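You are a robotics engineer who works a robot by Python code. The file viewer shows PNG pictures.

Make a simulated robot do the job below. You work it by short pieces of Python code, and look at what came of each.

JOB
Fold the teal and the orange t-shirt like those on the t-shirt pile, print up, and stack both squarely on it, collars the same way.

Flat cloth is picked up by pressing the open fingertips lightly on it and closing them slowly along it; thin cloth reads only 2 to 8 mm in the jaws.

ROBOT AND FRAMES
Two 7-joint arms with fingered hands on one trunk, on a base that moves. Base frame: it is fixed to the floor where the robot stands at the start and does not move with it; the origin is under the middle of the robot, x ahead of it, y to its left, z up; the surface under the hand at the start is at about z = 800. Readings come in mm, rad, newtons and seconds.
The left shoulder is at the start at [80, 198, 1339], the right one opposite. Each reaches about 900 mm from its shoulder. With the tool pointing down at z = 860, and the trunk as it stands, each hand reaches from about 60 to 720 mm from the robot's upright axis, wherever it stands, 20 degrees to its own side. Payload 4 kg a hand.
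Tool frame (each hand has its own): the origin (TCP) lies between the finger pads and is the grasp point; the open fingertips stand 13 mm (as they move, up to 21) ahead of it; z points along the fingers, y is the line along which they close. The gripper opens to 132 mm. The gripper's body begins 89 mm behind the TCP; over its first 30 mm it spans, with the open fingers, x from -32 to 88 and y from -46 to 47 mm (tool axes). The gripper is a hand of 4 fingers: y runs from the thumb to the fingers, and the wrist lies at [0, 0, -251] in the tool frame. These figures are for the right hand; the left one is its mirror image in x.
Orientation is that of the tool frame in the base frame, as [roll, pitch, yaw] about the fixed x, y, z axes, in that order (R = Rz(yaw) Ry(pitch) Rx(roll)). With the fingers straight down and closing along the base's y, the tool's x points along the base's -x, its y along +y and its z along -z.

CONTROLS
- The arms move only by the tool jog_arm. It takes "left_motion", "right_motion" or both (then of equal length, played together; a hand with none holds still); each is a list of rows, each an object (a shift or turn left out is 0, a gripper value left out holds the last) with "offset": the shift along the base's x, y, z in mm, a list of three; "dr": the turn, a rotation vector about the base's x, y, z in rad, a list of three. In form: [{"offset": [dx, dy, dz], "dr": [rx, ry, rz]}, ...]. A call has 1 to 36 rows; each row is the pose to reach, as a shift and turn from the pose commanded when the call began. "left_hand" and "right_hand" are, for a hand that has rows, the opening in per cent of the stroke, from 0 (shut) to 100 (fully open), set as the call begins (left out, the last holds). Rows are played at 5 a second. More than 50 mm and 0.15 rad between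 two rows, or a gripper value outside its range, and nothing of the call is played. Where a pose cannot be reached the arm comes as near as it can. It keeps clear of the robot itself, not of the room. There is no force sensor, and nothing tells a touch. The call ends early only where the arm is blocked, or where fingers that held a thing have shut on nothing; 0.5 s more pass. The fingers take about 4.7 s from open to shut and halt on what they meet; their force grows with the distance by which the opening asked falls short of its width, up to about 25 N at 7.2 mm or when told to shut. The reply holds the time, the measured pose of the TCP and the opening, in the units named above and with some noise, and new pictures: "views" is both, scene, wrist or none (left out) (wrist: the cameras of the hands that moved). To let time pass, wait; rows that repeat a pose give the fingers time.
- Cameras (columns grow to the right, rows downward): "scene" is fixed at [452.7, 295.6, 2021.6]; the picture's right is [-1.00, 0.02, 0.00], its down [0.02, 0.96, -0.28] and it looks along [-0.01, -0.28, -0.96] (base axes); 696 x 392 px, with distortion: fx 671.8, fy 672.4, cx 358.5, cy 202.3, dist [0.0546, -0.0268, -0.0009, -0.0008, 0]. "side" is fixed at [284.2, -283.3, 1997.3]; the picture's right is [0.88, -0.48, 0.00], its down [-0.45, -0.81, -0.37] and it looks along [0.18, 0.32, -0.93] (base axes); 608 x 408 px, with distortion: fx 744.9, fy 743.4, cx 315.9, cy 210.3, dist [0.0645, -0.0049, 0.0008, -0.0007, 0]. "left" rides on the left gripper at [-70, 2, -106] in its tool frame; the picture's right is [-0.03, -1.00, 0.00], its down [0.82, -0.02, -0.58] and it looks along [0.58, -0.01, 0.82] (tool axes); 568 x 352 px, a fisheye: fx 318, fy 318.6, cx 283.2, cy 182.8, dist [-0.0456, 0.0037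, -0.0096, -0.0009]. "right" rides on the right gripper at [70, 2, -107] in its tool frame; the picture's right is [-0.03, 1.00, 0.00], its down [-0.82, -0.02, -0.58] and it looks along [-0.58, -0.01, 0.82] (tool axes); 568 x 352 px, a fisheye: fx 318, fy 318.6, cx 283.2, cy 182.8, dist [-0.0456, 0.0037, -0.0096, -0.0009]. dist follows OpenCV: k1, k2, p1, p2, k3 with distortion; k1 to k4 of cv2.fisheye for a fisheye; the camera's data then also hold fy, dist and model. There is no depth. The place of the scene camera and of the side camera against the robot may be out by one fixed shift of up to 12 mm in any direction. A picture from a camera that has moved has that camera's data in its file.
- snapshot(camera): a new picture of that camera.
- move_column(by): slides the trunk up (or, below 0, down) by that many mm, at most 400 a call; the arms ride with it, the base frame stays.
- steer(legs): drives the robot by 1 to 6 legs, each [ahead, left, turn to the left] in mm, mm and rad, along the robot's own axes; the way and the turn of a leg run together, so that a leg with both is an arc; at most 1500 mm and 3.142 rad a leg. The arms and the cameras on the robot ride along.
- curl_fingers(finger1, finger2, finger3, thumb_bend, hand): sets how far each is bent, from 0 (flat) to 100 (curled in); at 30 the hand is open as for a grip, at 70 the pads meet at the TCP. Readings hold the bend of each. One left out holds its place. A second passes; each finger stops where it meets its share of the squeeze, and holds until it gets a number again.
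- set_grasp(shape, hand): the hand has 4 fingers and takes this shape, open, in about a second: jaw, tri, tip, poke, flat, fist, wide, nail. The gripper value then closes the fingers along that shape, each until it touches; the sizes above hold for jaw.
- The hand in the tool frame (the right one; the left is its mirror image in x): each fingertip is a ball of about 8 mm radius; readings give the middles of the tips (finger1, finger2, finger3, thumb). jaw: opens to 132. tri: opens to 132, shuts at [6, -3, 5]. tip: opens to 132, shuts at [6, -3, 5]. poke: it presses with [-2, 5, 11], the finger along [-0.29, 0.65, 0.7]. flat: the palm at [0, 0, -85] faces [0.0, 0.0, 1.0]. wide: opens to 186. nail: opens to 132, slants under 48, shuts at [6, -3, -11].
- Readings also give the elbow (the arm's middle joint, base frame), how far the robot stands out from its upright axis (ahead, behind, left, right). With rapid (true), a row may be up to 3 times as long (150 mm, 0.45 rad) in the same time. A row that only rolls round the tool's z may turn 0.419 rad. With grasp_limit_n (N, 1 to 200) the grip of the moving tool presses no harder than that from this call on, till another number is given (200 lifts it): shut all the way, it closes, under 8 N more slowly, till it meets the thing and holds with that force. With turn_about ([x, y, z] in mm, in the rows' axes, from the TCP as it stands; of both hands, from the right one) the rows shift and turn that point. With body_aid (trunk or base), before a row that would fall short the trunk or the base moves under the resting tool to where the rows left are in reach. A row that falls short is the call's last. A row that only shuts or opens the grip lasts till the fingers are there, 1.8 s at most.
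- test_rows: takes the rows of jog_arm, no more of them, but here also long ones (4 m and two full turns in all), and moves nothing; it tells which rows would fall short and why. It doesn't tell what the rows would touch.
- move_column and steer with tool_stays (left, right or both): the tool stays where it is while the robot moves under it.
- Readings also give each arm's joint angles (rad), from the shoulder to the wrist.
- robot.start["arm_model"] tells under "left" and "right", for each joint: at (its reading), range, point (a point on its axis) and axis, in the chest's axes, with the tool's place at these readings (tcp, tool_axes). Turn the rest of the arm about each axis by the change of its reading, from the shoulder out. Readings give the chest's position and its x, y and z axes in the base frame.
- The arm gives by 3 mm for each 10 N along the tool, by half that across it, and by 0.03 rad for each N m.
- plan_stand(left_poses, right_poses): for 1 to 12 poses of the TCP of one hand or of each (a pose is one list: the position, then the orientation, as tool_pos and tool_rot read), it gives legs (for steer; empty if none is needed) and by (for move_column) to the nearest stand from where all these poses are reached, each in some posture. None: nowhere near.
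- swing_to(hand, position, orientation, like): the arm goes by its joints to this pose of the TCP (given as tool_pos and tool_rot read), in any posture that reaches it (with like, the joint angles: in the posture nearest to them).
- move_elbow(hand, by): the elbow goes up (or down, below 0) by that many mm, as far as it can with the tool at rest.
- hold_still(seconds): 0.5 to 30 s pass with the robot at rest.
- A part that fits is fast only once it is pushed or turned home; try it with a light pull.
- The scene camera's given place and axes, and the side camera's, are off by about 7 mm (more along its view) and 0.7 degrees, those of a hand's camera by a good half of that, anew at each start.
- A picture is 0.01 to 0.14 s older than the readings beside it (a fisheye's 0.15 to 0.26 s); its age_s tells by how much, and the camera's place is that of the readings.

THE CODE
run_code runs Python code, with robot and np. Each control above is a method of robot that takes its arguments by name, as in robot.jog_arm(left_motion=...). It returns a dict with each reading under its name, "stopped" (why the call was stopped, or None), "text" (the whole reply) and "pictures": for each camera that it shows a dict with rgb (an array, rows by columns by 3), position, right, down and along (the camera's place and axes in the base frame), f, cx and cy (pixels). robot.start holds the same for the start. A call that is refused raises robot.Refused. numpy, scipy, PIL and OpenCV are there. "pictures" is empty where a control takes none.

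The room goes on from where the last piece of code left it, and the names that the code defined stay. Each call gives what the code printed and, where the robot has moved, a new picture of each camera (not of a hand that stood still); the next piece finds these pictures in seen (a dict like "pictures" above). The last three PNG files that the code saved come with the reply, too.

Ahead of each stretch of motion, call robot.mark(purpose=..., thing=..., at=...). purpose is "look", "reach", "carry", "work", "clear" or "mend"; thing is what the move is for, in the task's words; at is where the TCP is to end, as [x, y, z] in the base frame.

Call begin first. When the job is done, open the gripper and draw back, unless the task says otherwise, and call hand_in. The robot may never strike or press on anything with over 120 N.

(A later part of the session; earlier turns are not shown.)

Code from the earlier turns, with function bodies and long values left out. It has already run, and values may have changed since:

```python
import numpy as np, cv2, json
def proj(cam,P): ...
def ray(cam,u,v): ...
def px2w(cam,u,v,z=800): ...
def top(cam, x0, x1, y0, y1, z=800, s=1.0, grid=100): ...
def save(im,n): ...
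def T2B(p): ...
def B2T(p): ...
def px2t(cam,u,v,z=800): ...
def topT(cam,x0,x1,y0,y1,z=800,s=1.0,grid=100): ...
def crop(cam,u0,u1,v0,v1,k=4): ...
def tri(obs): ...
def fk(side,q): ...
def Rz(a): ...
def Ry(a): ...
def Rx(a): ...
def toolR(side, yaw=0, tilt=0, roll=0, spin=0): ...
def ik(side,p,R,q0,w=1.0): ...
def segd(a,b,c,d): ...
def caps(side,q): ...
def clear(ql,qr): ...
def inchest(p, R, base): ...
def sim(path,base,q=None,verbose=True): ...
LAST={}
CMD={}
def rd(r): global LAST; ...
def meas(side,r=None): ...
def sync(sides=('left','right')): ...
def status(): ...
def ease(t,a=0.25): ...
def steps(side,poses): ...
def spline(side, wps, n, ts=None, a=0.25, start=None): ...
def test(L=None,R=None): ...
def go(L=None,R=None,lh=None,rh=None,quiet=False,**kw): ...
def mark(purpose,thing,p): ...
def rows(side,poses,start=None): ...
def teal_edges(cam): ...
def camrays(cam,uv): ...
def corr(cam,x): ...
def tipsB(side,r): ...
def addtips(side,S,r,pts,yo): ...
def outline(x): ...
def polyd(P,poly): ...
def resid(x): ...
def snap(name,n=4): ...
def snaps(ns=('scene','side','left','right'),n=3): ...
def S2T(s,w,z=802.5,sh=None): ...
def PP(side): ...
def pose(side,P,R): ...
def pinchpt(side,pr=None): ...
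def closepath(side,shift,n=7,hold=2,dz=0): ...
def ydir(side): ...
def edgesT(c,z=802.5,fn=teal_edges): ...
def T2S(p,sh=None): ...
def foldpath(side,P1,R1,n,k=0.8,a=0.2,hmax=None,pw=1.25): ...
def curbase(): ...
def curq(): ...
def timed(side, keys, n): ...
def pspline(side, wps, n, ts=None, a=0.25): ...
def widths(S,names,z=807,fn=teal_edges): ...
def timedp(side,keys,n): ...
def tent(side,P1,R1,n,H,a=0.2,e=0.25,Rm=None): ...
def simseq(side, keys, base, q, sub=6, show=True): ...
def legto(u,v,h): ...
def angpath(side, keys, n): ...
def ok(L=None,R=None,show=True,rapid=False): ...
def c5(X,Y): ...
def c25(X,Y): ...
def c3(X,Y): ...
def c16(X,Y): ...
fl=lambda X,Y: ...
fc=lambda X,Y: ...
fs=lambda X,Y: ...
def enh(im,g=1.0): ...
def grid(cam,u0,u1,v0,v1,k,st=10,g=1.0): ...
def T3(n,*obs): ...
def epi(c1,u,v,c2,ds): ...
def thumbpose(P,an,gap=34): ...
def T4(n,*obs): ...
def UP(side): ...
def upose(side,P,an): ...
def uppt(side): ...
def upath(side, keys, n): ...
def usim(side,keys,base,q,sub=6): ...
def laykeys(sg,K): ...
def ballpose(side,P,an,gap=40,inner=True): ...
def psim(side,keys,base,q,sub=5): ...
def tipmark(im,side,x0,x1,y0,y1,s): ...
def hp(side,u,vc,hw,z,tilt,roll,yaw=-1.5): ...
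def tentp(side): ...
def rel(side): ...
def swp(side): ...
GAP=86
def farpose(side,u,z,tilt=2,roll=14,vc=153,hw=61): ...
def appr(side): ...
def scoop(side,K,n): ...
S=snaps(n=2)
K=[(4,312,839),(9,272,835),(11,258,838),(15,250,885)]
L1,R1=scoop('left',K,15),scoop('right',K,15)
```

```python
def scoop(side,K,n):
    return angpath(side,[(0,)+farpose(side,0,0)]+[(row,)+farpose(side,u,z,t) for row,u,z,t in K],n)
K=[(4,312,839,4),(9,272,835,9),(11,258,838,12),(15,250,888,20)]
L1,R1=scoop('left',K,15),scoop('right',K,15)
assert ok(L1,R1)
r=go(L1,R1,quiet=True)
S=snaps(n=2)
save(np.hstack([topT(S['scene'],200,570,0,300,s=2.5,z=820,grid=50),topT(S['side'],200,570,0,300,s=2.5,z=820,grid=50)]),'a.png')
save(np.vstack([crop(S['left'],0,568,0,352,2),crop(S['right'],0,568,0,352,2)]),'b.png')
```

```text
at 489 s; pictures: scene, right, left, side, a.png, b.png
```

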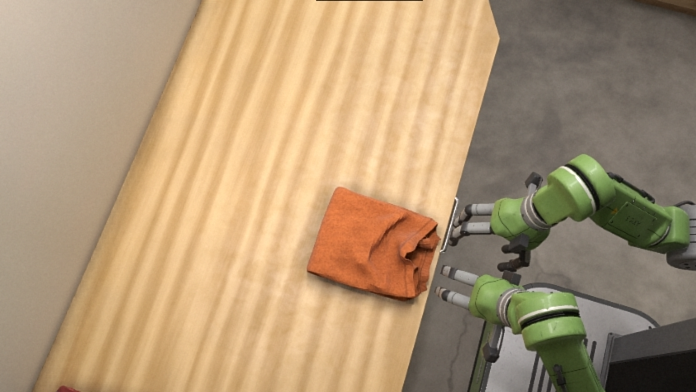

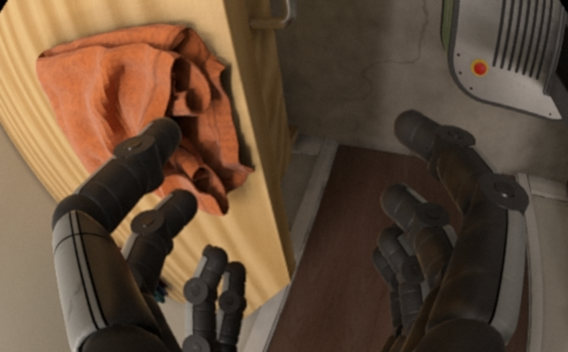

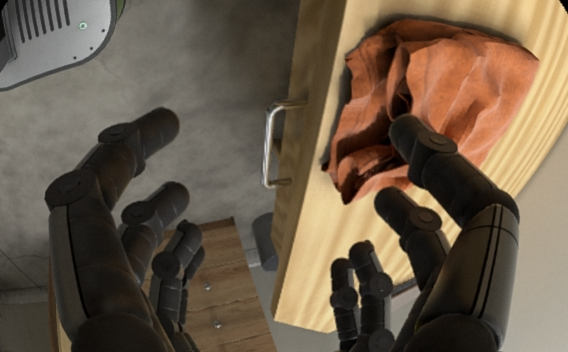

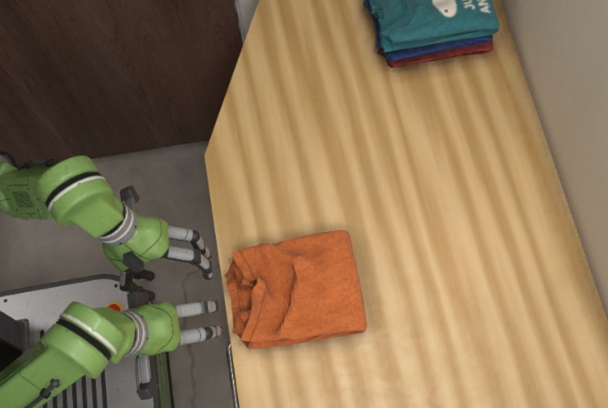

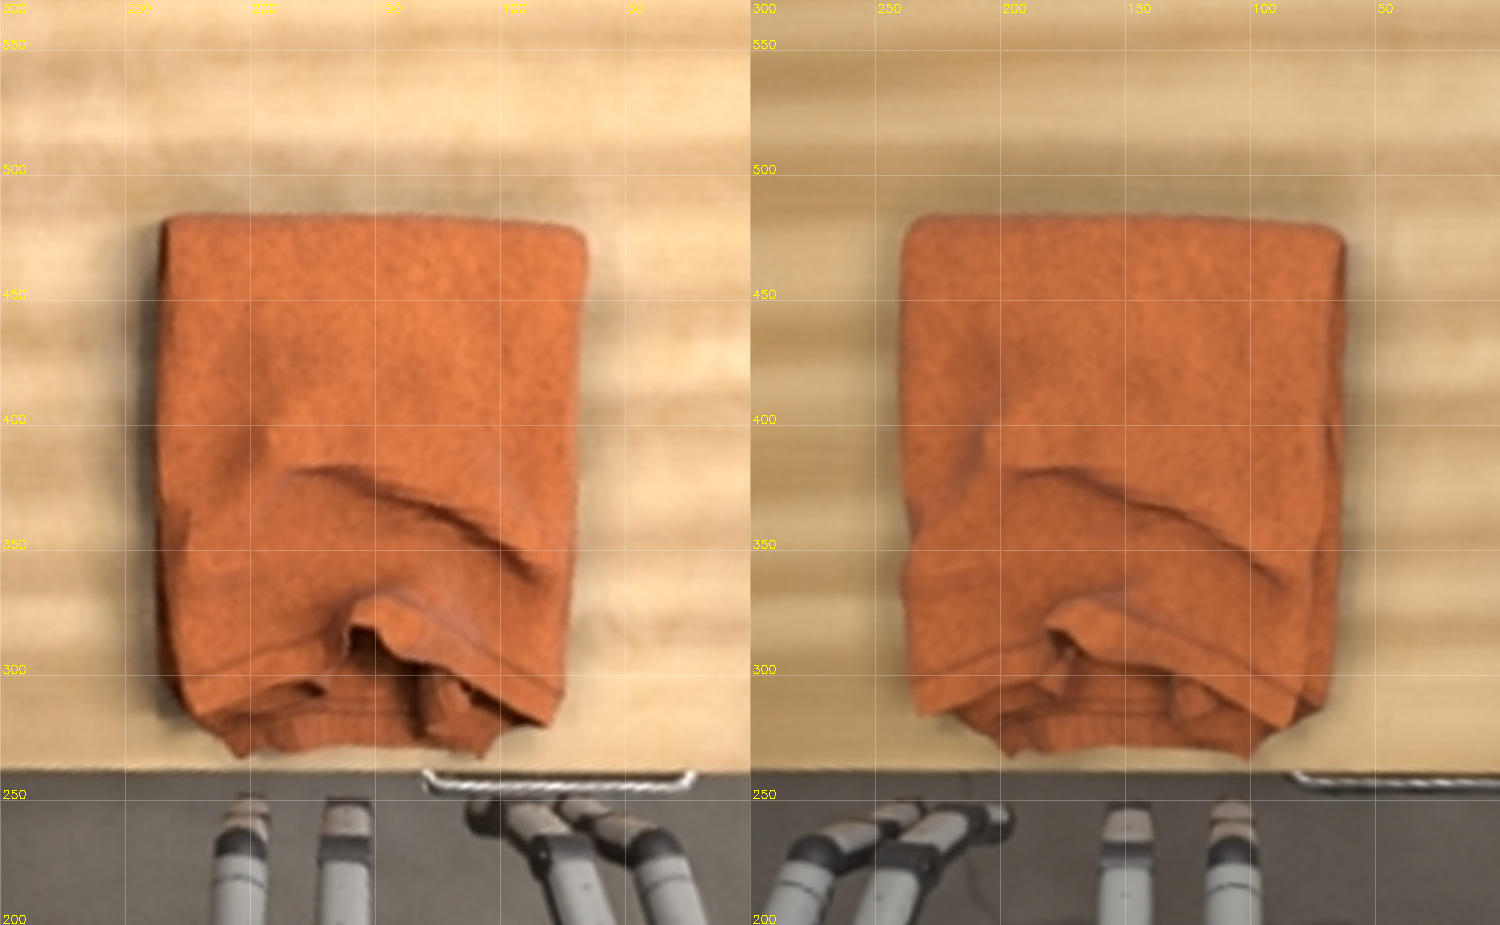

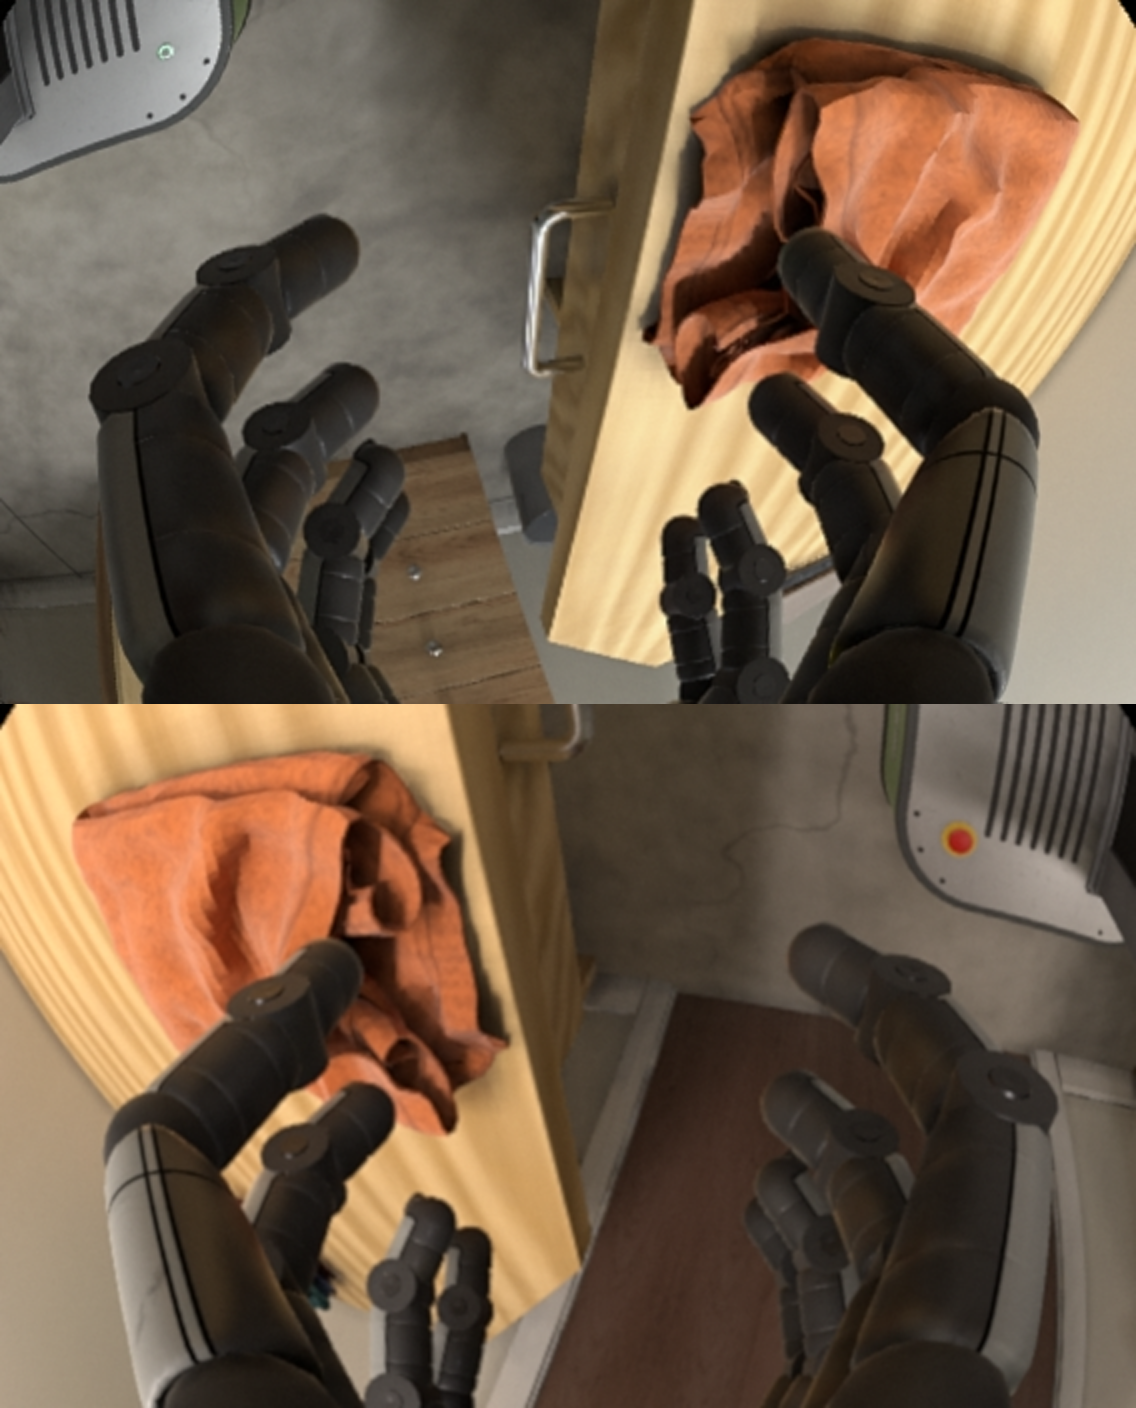

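```python
print(CMD['left'][0],CMD['right'][0])
L1=angpath('left',[(0,(0,0,0),-1,20,-14,-90),(8,(195,205,865),-1,48,-8,-90),(17,(222,156,830),0,77,0,-90),(21,(240,152,826),0,78,0,-90)],21)
R1=angpath('right',[(0,(0,0,0),-1,20,14,90),(11,(385,125,895),-3,11,6,90),(17,(424,151,852),-4,7,0,90),(21,(424,151,825.5),-4,7,0,90)],21)
assert ok(L1,R1)
sim([{'left':l,'right':r_} for l,r_ in list(zip(L1,R1))[2::3]],curbase(),curq());
mark('reach','orange t-shirt',L1[-1][0])
r=go(L1,R1,lh=55,rh=22)
print(B2T(tipsB('left',LAST)).round(1),B2T(tipsB('right',LAST)).round(1))
```

```text
[200.0145142  194.32085758 879.98859794] [200.73175617 113.41162271 879.98859794]
l e=0,0.00 q=[-0.68 -0.58  1.02  1.91  2.15  2.34 -0.22] el=[-103.  401.  909.] | r e=0,0.00 q=[-0.19 -0.7   1.28  1.73  2.31  2.5  -0.66] el=[-99.  16. 937.] |  clr 19
l e=0,0.00 q=[-0.86 -0.64  0.83  2.07  2.07  2.02  0.07] el=[-134.  434.  893.] | r e=0,0.00 q=[-0.18 -0.43  1.32  1.38  2.24  2.56 -0.73] el=[-31.  29. 956.] |  clr 60
l e=0,0.00 q=[-1.03 -0.67  0.68  2.11  1.91  1.79  0.34] el=[-146.  464.  887.] | r e=0,0.00 q=[-0.18 -0.09  1.24  1.06  2.19  2.57 -0.75] el=[ 38.  42. 983.] |  clr 59
l e=0,0.00 q=[-1.18 -0.6   0.56  1.99  1.67  1.65  0.6 ] el=[-137.  469.  879.] | r e=0,0.00 q=[-0.2   0.14  1.12  0.88  2.16  2.54 -0.73] el=[  78.   53. 1004.] |  clr 36
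l e=0,0.00 q=[-1.24 -0.49  0.47  1.83  1.47  1.57  0.79] el=[-128.  454.  870.] | r e=0,0.00 q=[-0.25  0.32  0.95  0.77  2.17  2.46 -0.64] el=[ 105.   70. 1012.] |  clr 39
l e=0,0.00 q=[-1.22 -0.44  0.43  1.75  1.42  1.51  0.87] el=[-124.  442.  866.] | r e=0,0.00 q=[-0.27  0.36  0.85  0.76  2.21  2.37 -0.57] el=[ 110.   75. 1005.] |  clr 43
l e=0,0.00 q=[-1.18 -0.41  0.42  1.72  1.44  1.46  0.9 ] el=[-123.  436.  865.] | r e=0,0.00 q=[-0.27  0.36  0.81  0.78  2.25  2.32 -0.53] el=[107.  74. 996.] |  clr 37
t 493.6 stopped None base [-114.2, 260.9, -0.323] chest [-109.6, 263.2, 1186.3]
left [240.8 152.3 825.4] err [ 0.8  0.3 -0.6] rot err [ 0.    -0.     0.005] gap 71.4 bend [49.0, 48.0, 48.0, 48.0] q [-1.19 -0.38  0.38  1.74  1.42  1.48  0.89] elbow [-119.  437.  863.]
right [425.  151.3 826.5] err [1.  0.3 1. ] rot err [0.007 0.001 0.002] gap 28.9 bend [61.0, 62.0, 62.0, 61.0] q [-0.26  0.33  0.85  0.77  2.25  2.32 -0.54] elbow [107.  75. 997.]
[[236.5 170.3 780.8]
 [236.6 133.9 781.2]
 [254.5 135.4 867.6]
 [255.3 171.3 867.8]] [[402.2 135.  819. ]
 [405.  170.2 819.3]
 [448.2 167.7 825.1]
 [445.9 132.1 823.7]]
at 494 s; pictures: scene, right, left, side
```

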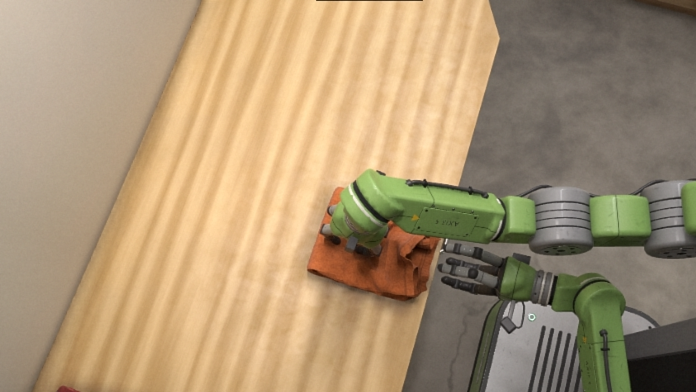

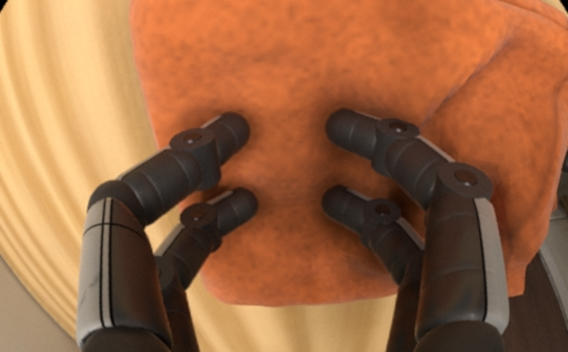

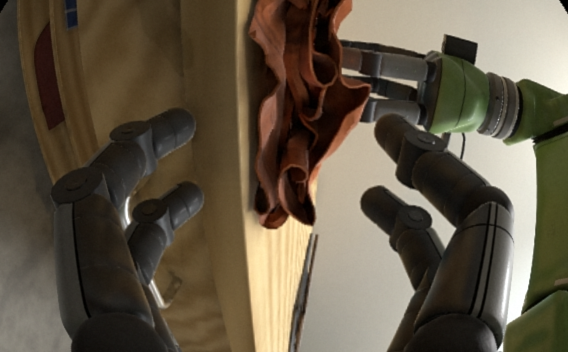

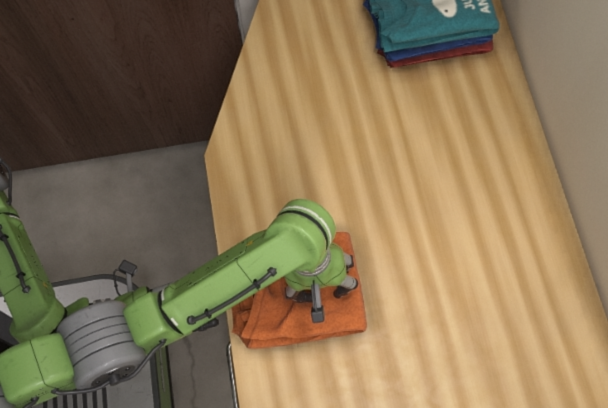

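```python
R1=spline('right',[([346,151,824.5],toolR('right',-3.5,7,0,90))],10,a=0.25)
L1=timed('left',[(3,([240,152,832],CMD['left'][1]))],10)
assert ok(L1,R1); sim([{'left':l,'right':r_} for l,r_ in list(zip(L1,R1))[3::3]],curbase(),curq())
mark('work','orange t-shirt',R1[-1][0])
r=go(L1,R1,lh=64)
S=snaps(n=2)
save(np.hstack([topT(S['scene'],130,500,0,300,s=2.5,z=815,grid=50),topT(S['side'],130,500,0,300,s=2.5,z=815,grid=50)]),'a.png')
save(crop(S['left'],0,568,0,352,2.5),'b.png')
```

```text
l e=0,0.00 q=[-1.18 -0.39  0.39  1.76  1.44  1.47  0.87] el=[-123.  435.  864.] | r e=0,0.00 q=[-0.28  0.21  0.94  0.83  2.2   2.38 -0.56] el=[ 82.  70. 986.] |  clr 20
l e=0,0.00 q=[-1.18 -0.39  0.39  1.76  1.44  1.47  0.87] el=[-123.  435.  864.] | r e=0,0.00 q=[-0.3   0.06  1.05  0.91  2.15  2.44 -0.59] el=[ 56.  66. 975.] |  clr 7
l e=0,0.00 q=[-1.18 -0.39  0.39  1.76  1.44  1.47  0.87] el=[-123.  435.  864.] | r e=0,0.00 q=[-0.31 -0.03  1.1   0.96  2.13  2.48 -0.61] el=[ 40.  63. 971.] |  clr 0
t 496.4 stopped None base [-114.2, 260.9, -0.323] chest [-109.6, 263.1, 1186.3]
left [240.5 152.3 831.8] err [ 0.5  0.3 -0.2] rot err [-0.     0.002  0.005] gap 81.5 bend [44.0, 45.0, 45.0, 46.0] q [-1.2  -0.39  0.39  1.75  1.43  1.49  0.87] elbow [-119.  437.  863.]
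right [347.2 151.  826.2] err [1.2 0.  1.7] rot err [ 0.002 -0.004 -0.   ] gap 28.3 bend [61.0, 61.0, 62.0, 61.0] q [-0.31 -0.05  1.12  0.97  2.12  2.49 -0.62] elbow [ 39.  65. 970.]
at 497 s; pictures: scene, right, left, side, a.png, b.png
```

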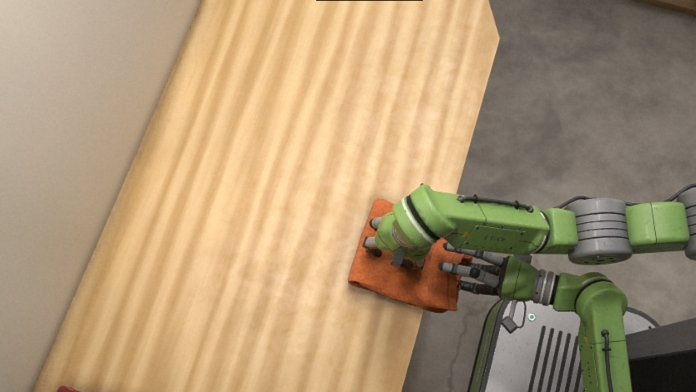

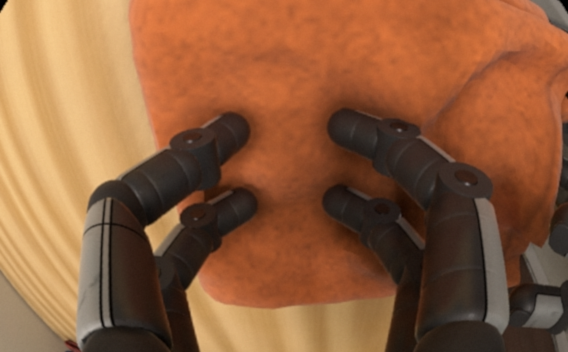

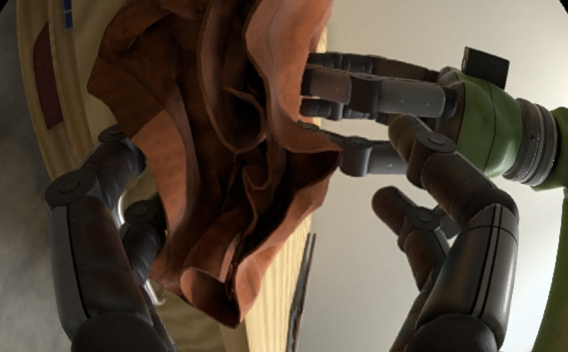

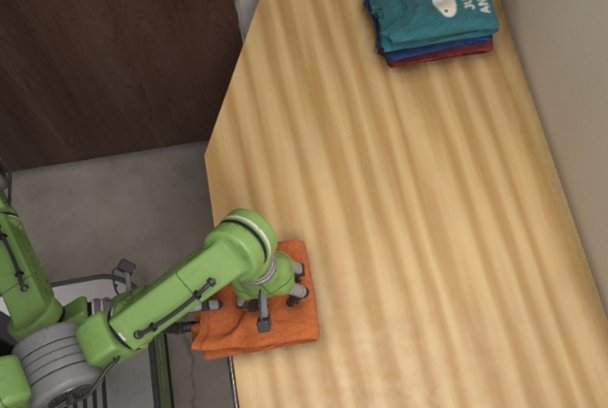

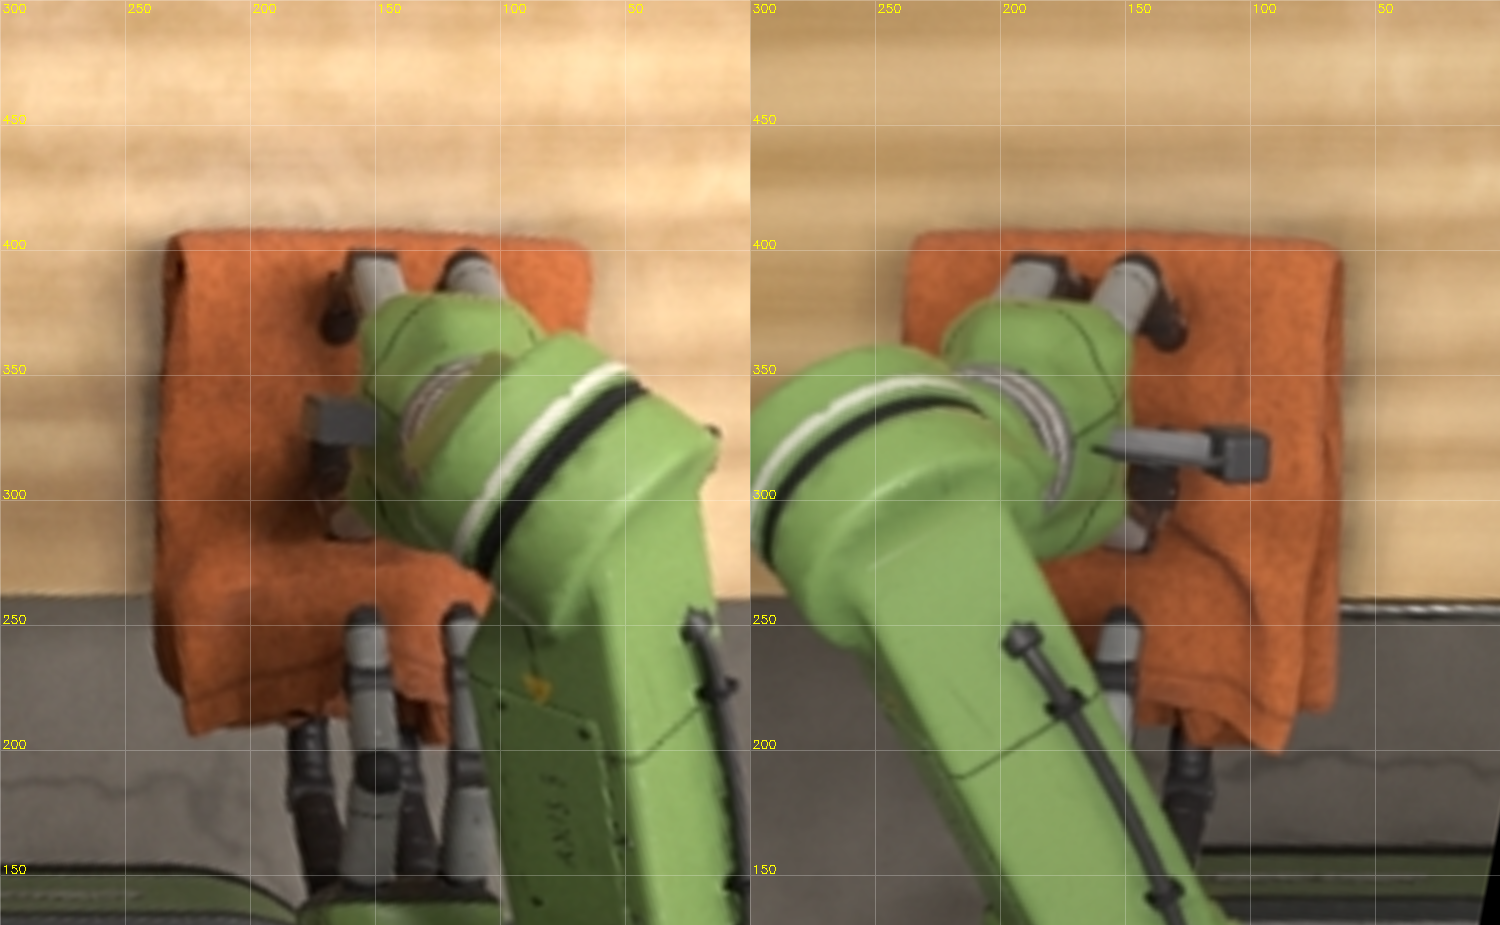

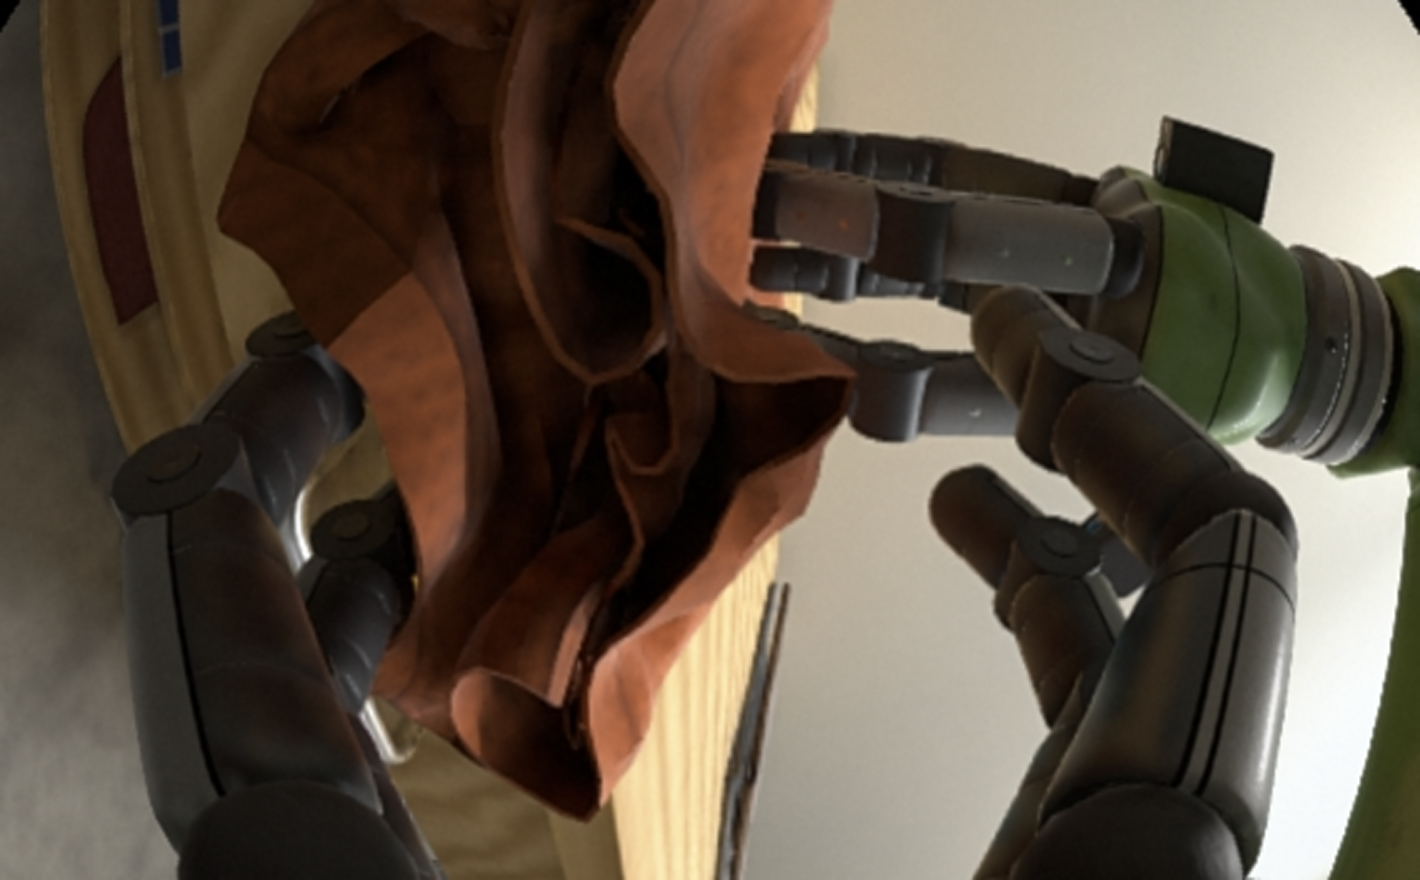

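```python
mark('reach','orange t-shirt',[244,151,807])
L1=closepath('left',[4,-1,-25],n=15,hold=2)
assert ok(L1,None)
r=go(L1,None,lh=0); print(r['left_fingertips'])
S=snaps(n=2)
save(np.hstack([topT(S['scene'],130,500,0,300,s=2.5,z=815,grid=50),topT(S['side'],130,500,0,300,s=2.5,z=815,grid=50)]),'a.png')
save(crop(S['left'],0,568,0,352,2.5),'b.png')
```

```text
t 500.6 stopped None base [-114.2, 260.9, -0.323] chest [-110.0, 263.4, 1186.3]
left [244.7 150.8 808.1] err [ 0.7 -0.2  1.1] rot err [ 0.002 -0.002  0.005] gap 0.0 bend [67.0, 69.0, 67.0, 70.0] q [-1.18 -0.36  0.35  1.69  1.42  1.45  0.95] elbow [-118.  434.  861.]
right [347.1 150.9 825.9] err [ 1.1 -0.1  1.4] rot err [ 0.002 -0.004 -0.   ] gap 28.3 bend [61.0, 61.0, 62.0, 61.0] q [-0.31 -0.05  1.12  0.97  2.12  2.49 -0.62] elbow [ 40.  65. 970.]
[[-17.5, 12.1, 5.8], [17.6, 8.0, 7.5], [18.4, -11.5, 7.6], [-18.1, -7.5, 6.8]]
at 505 s; pictures: scene, left, side, a.png, b.png
```

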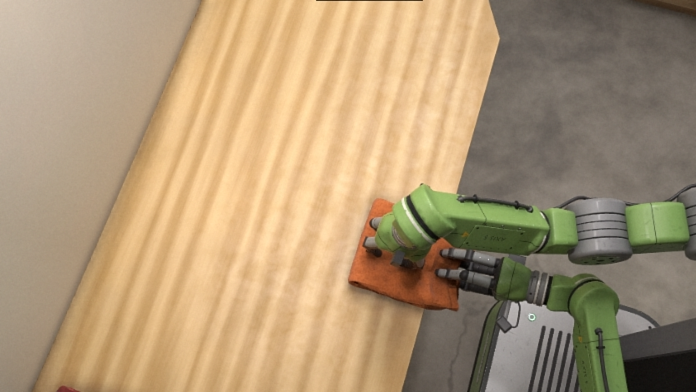

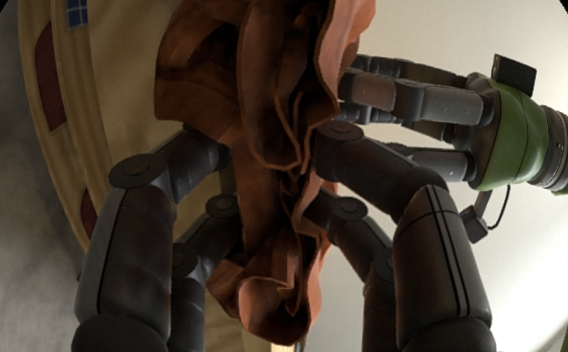

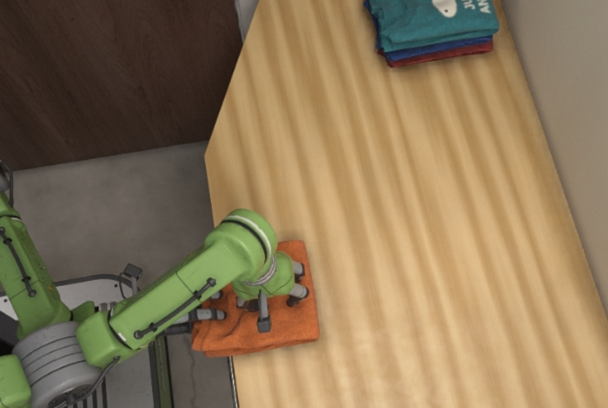

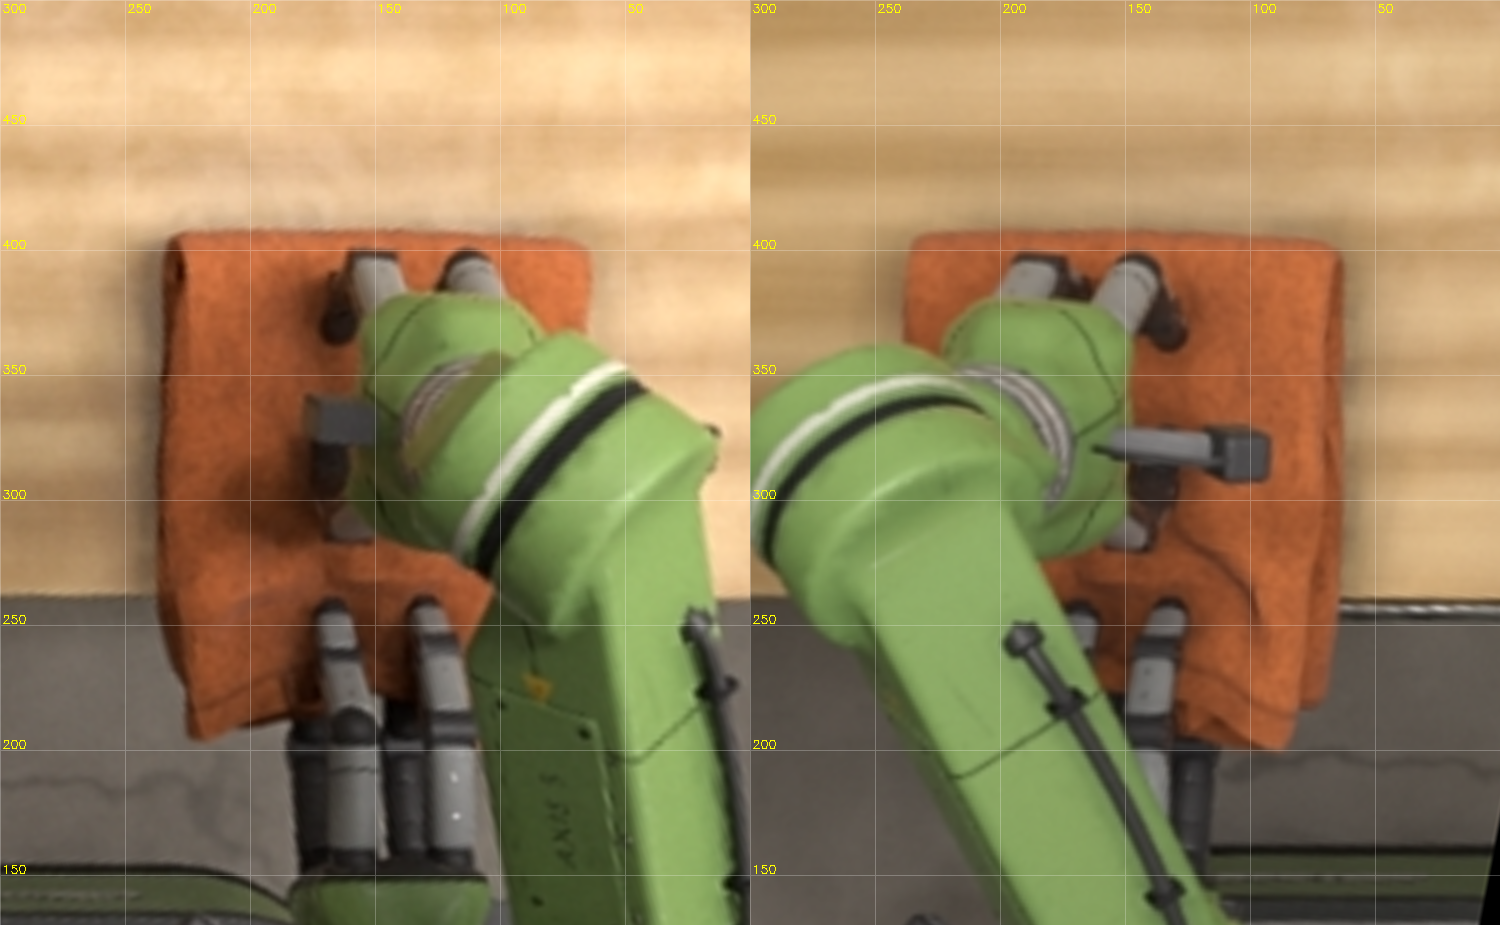

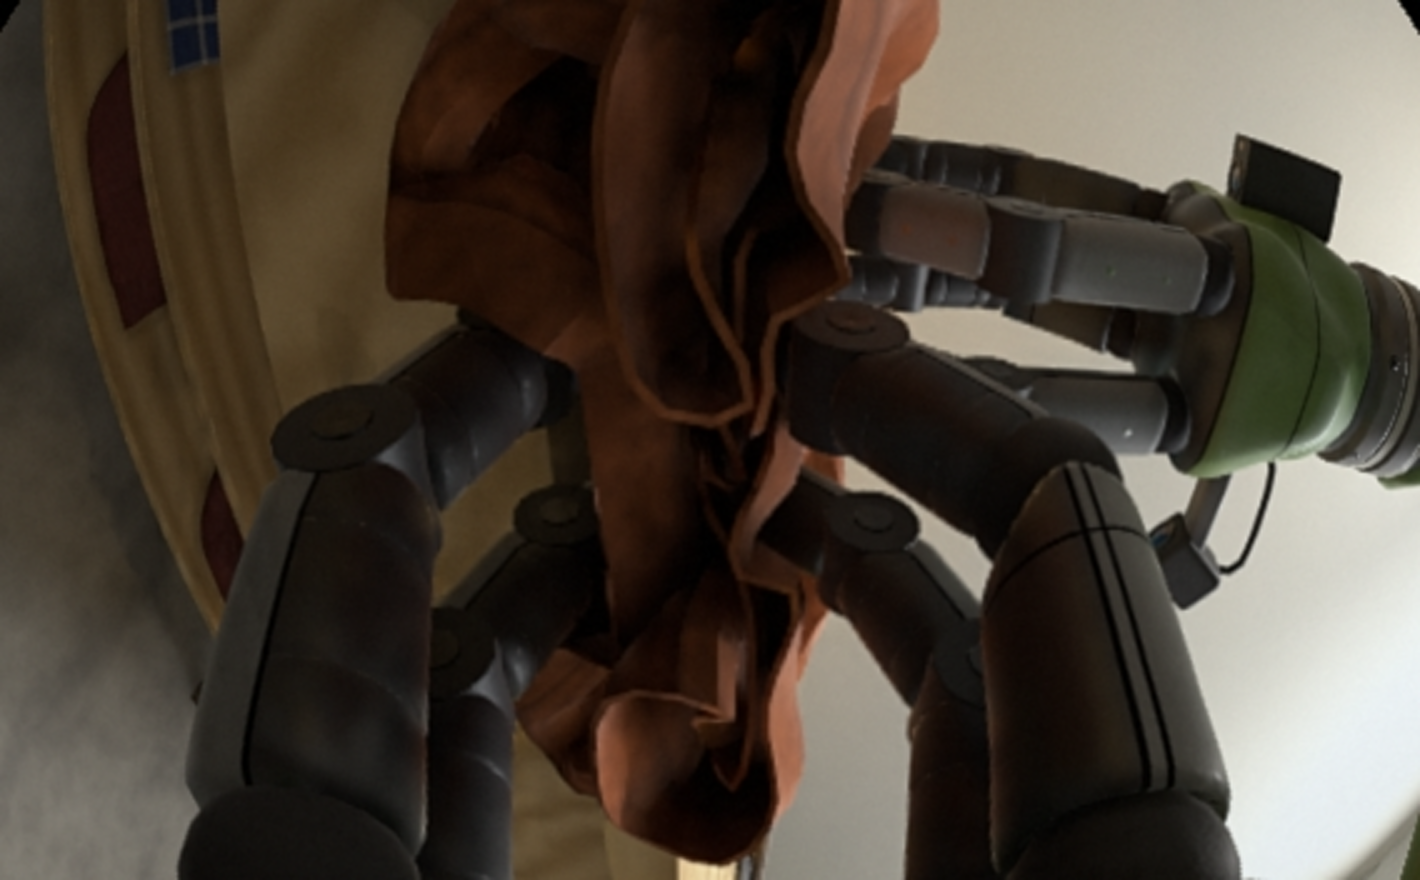

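```python
R1=angpath('right',[(0,[0,0,0],-3.5,7,0,90),(4,[354,130,880],0,12,0,90),(12,[340,-65,930],0,22,0,90)],22)
L1=angpath('left',[(0,[0,0,0],0,78,0,-90),(5,CMD['left'][0]+[0,0,1],0,78,0,-90),(12,[285,154,885],0,58,0,-90),(22,[385,160,978],0,30,0,-90)],22)
assert ok(L1,R1)
sim([{'left':l,'right':r_} for l,r_ in list(zip(L1,R1))[2::3]],curbase(),curq());
mark('carry','orange t-shirt',[665,634,900])
r=go(L1,R1,quiet=True)
r=rd(robot.move_column(by=125)); sync(); status()
S=snaps(n=2)
save(np.vstack([crop(S['left'],0,568,0,352,2),crop(S['right'],0,568,0,352,2)]),'b.png')
```

```text
l e=0,0.00 q=[-1.17 -0.37  0.35  1.7   1.43  1.43  0.96] el=[-123.  434.  861.] | r e=0,0.00 q=[-0.29 -0.07  1.23  0.96  2.08  2.53 -0.73] el=[ 39.  59. 985.] |  clr 29
l e=0,0.00 q=[-1.16 -0.37  0.37  1.71  1.46  1.43  0.93] el=[-122.  433.  862.] | r e=0,0.00 q=[-0.19 -0.18  1.35  1.04  2.07  2.54 -0.85] el=[ 25.  40. 989.] |  clr 35
l e=0,0.00 q=[-1.07 -0.38  0.5   1.8   1.67  1.51  0.61] el=[-116.  415.  868.] | r e=0,0.00 q=[ 0.06 -0.3   1.42  1.16  2.17  2.51 -1.04] el=[  5.   7. 986.] |  clr 24
l e=0,0.00 q=[-0.95 -0.32  0.68  1.79  1.84  1.73  0.22] el=[-89. 378. 882.] | r e=0,0.00 q=[ 0.22 -0.31  1.43  1.18  2.25  2.49 -1.15] el=[  0. -11. 986.] |  clr 51
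l e=0,0.00 q=[-0.8  -0.19  0.85  1.64  1.91  2.01 -0.1 ] el=[-43. 337. 911.] | r e=0,0.00 q=[ 0.22 -0.31  1.43  1.18  2.25  2.49 -1.15] el=[  0. -11. 986.] |  clr 72
l e=0,0.00 q=[-0.67  0.02  1.    1.35  1.91  2.29 -0.37] el=[ 18. 306. 961.] | r e=0,0.00 q=[ 0.22 -0.31  1.43  1.18  2.25  2.49 -1.15] el=[  0. -11. 986.] |  clr 83
l e=0,0.00 q=[-0.6   0.2   1.04  1.13  1.9   2.43 -0.5 ] el=[  57.  295. 1001.] | r e=0,0.00 q=[ 0.22 -0.31  1.43  1.18  2.25  2.49 -1.15] el=[  0. -11. 986.] |  clr 83
t 512.4 stopped None base [-114.2, 260.9, -0.323] chest [-108.7, 261.4, 1308.2]
left [ 386.5  158.8 1101.9] err [0. 0. 0.] rot err [0. 0. 0.] gap 0.0 bend [67.0, 69.0, 69.0, 70.0] q [-0.6   0.22  1.03  1.12  1.88  2.47 -0.53] elbow [  63.  294. 1127.]
right [ 341.6  -66.2 1053.9] err [0. 0. 0.] rot err [0. 0. 0.] gap 28.9 bend [61.0, 61.0, 62.0, 61.0] q [ 0.23 -0.34  1.48  1.15  2.26  2.48 -1.15] elbow [  -0.   -9. 1113.]
at 513 s; pictures: scene, right, left, side, b.png
```

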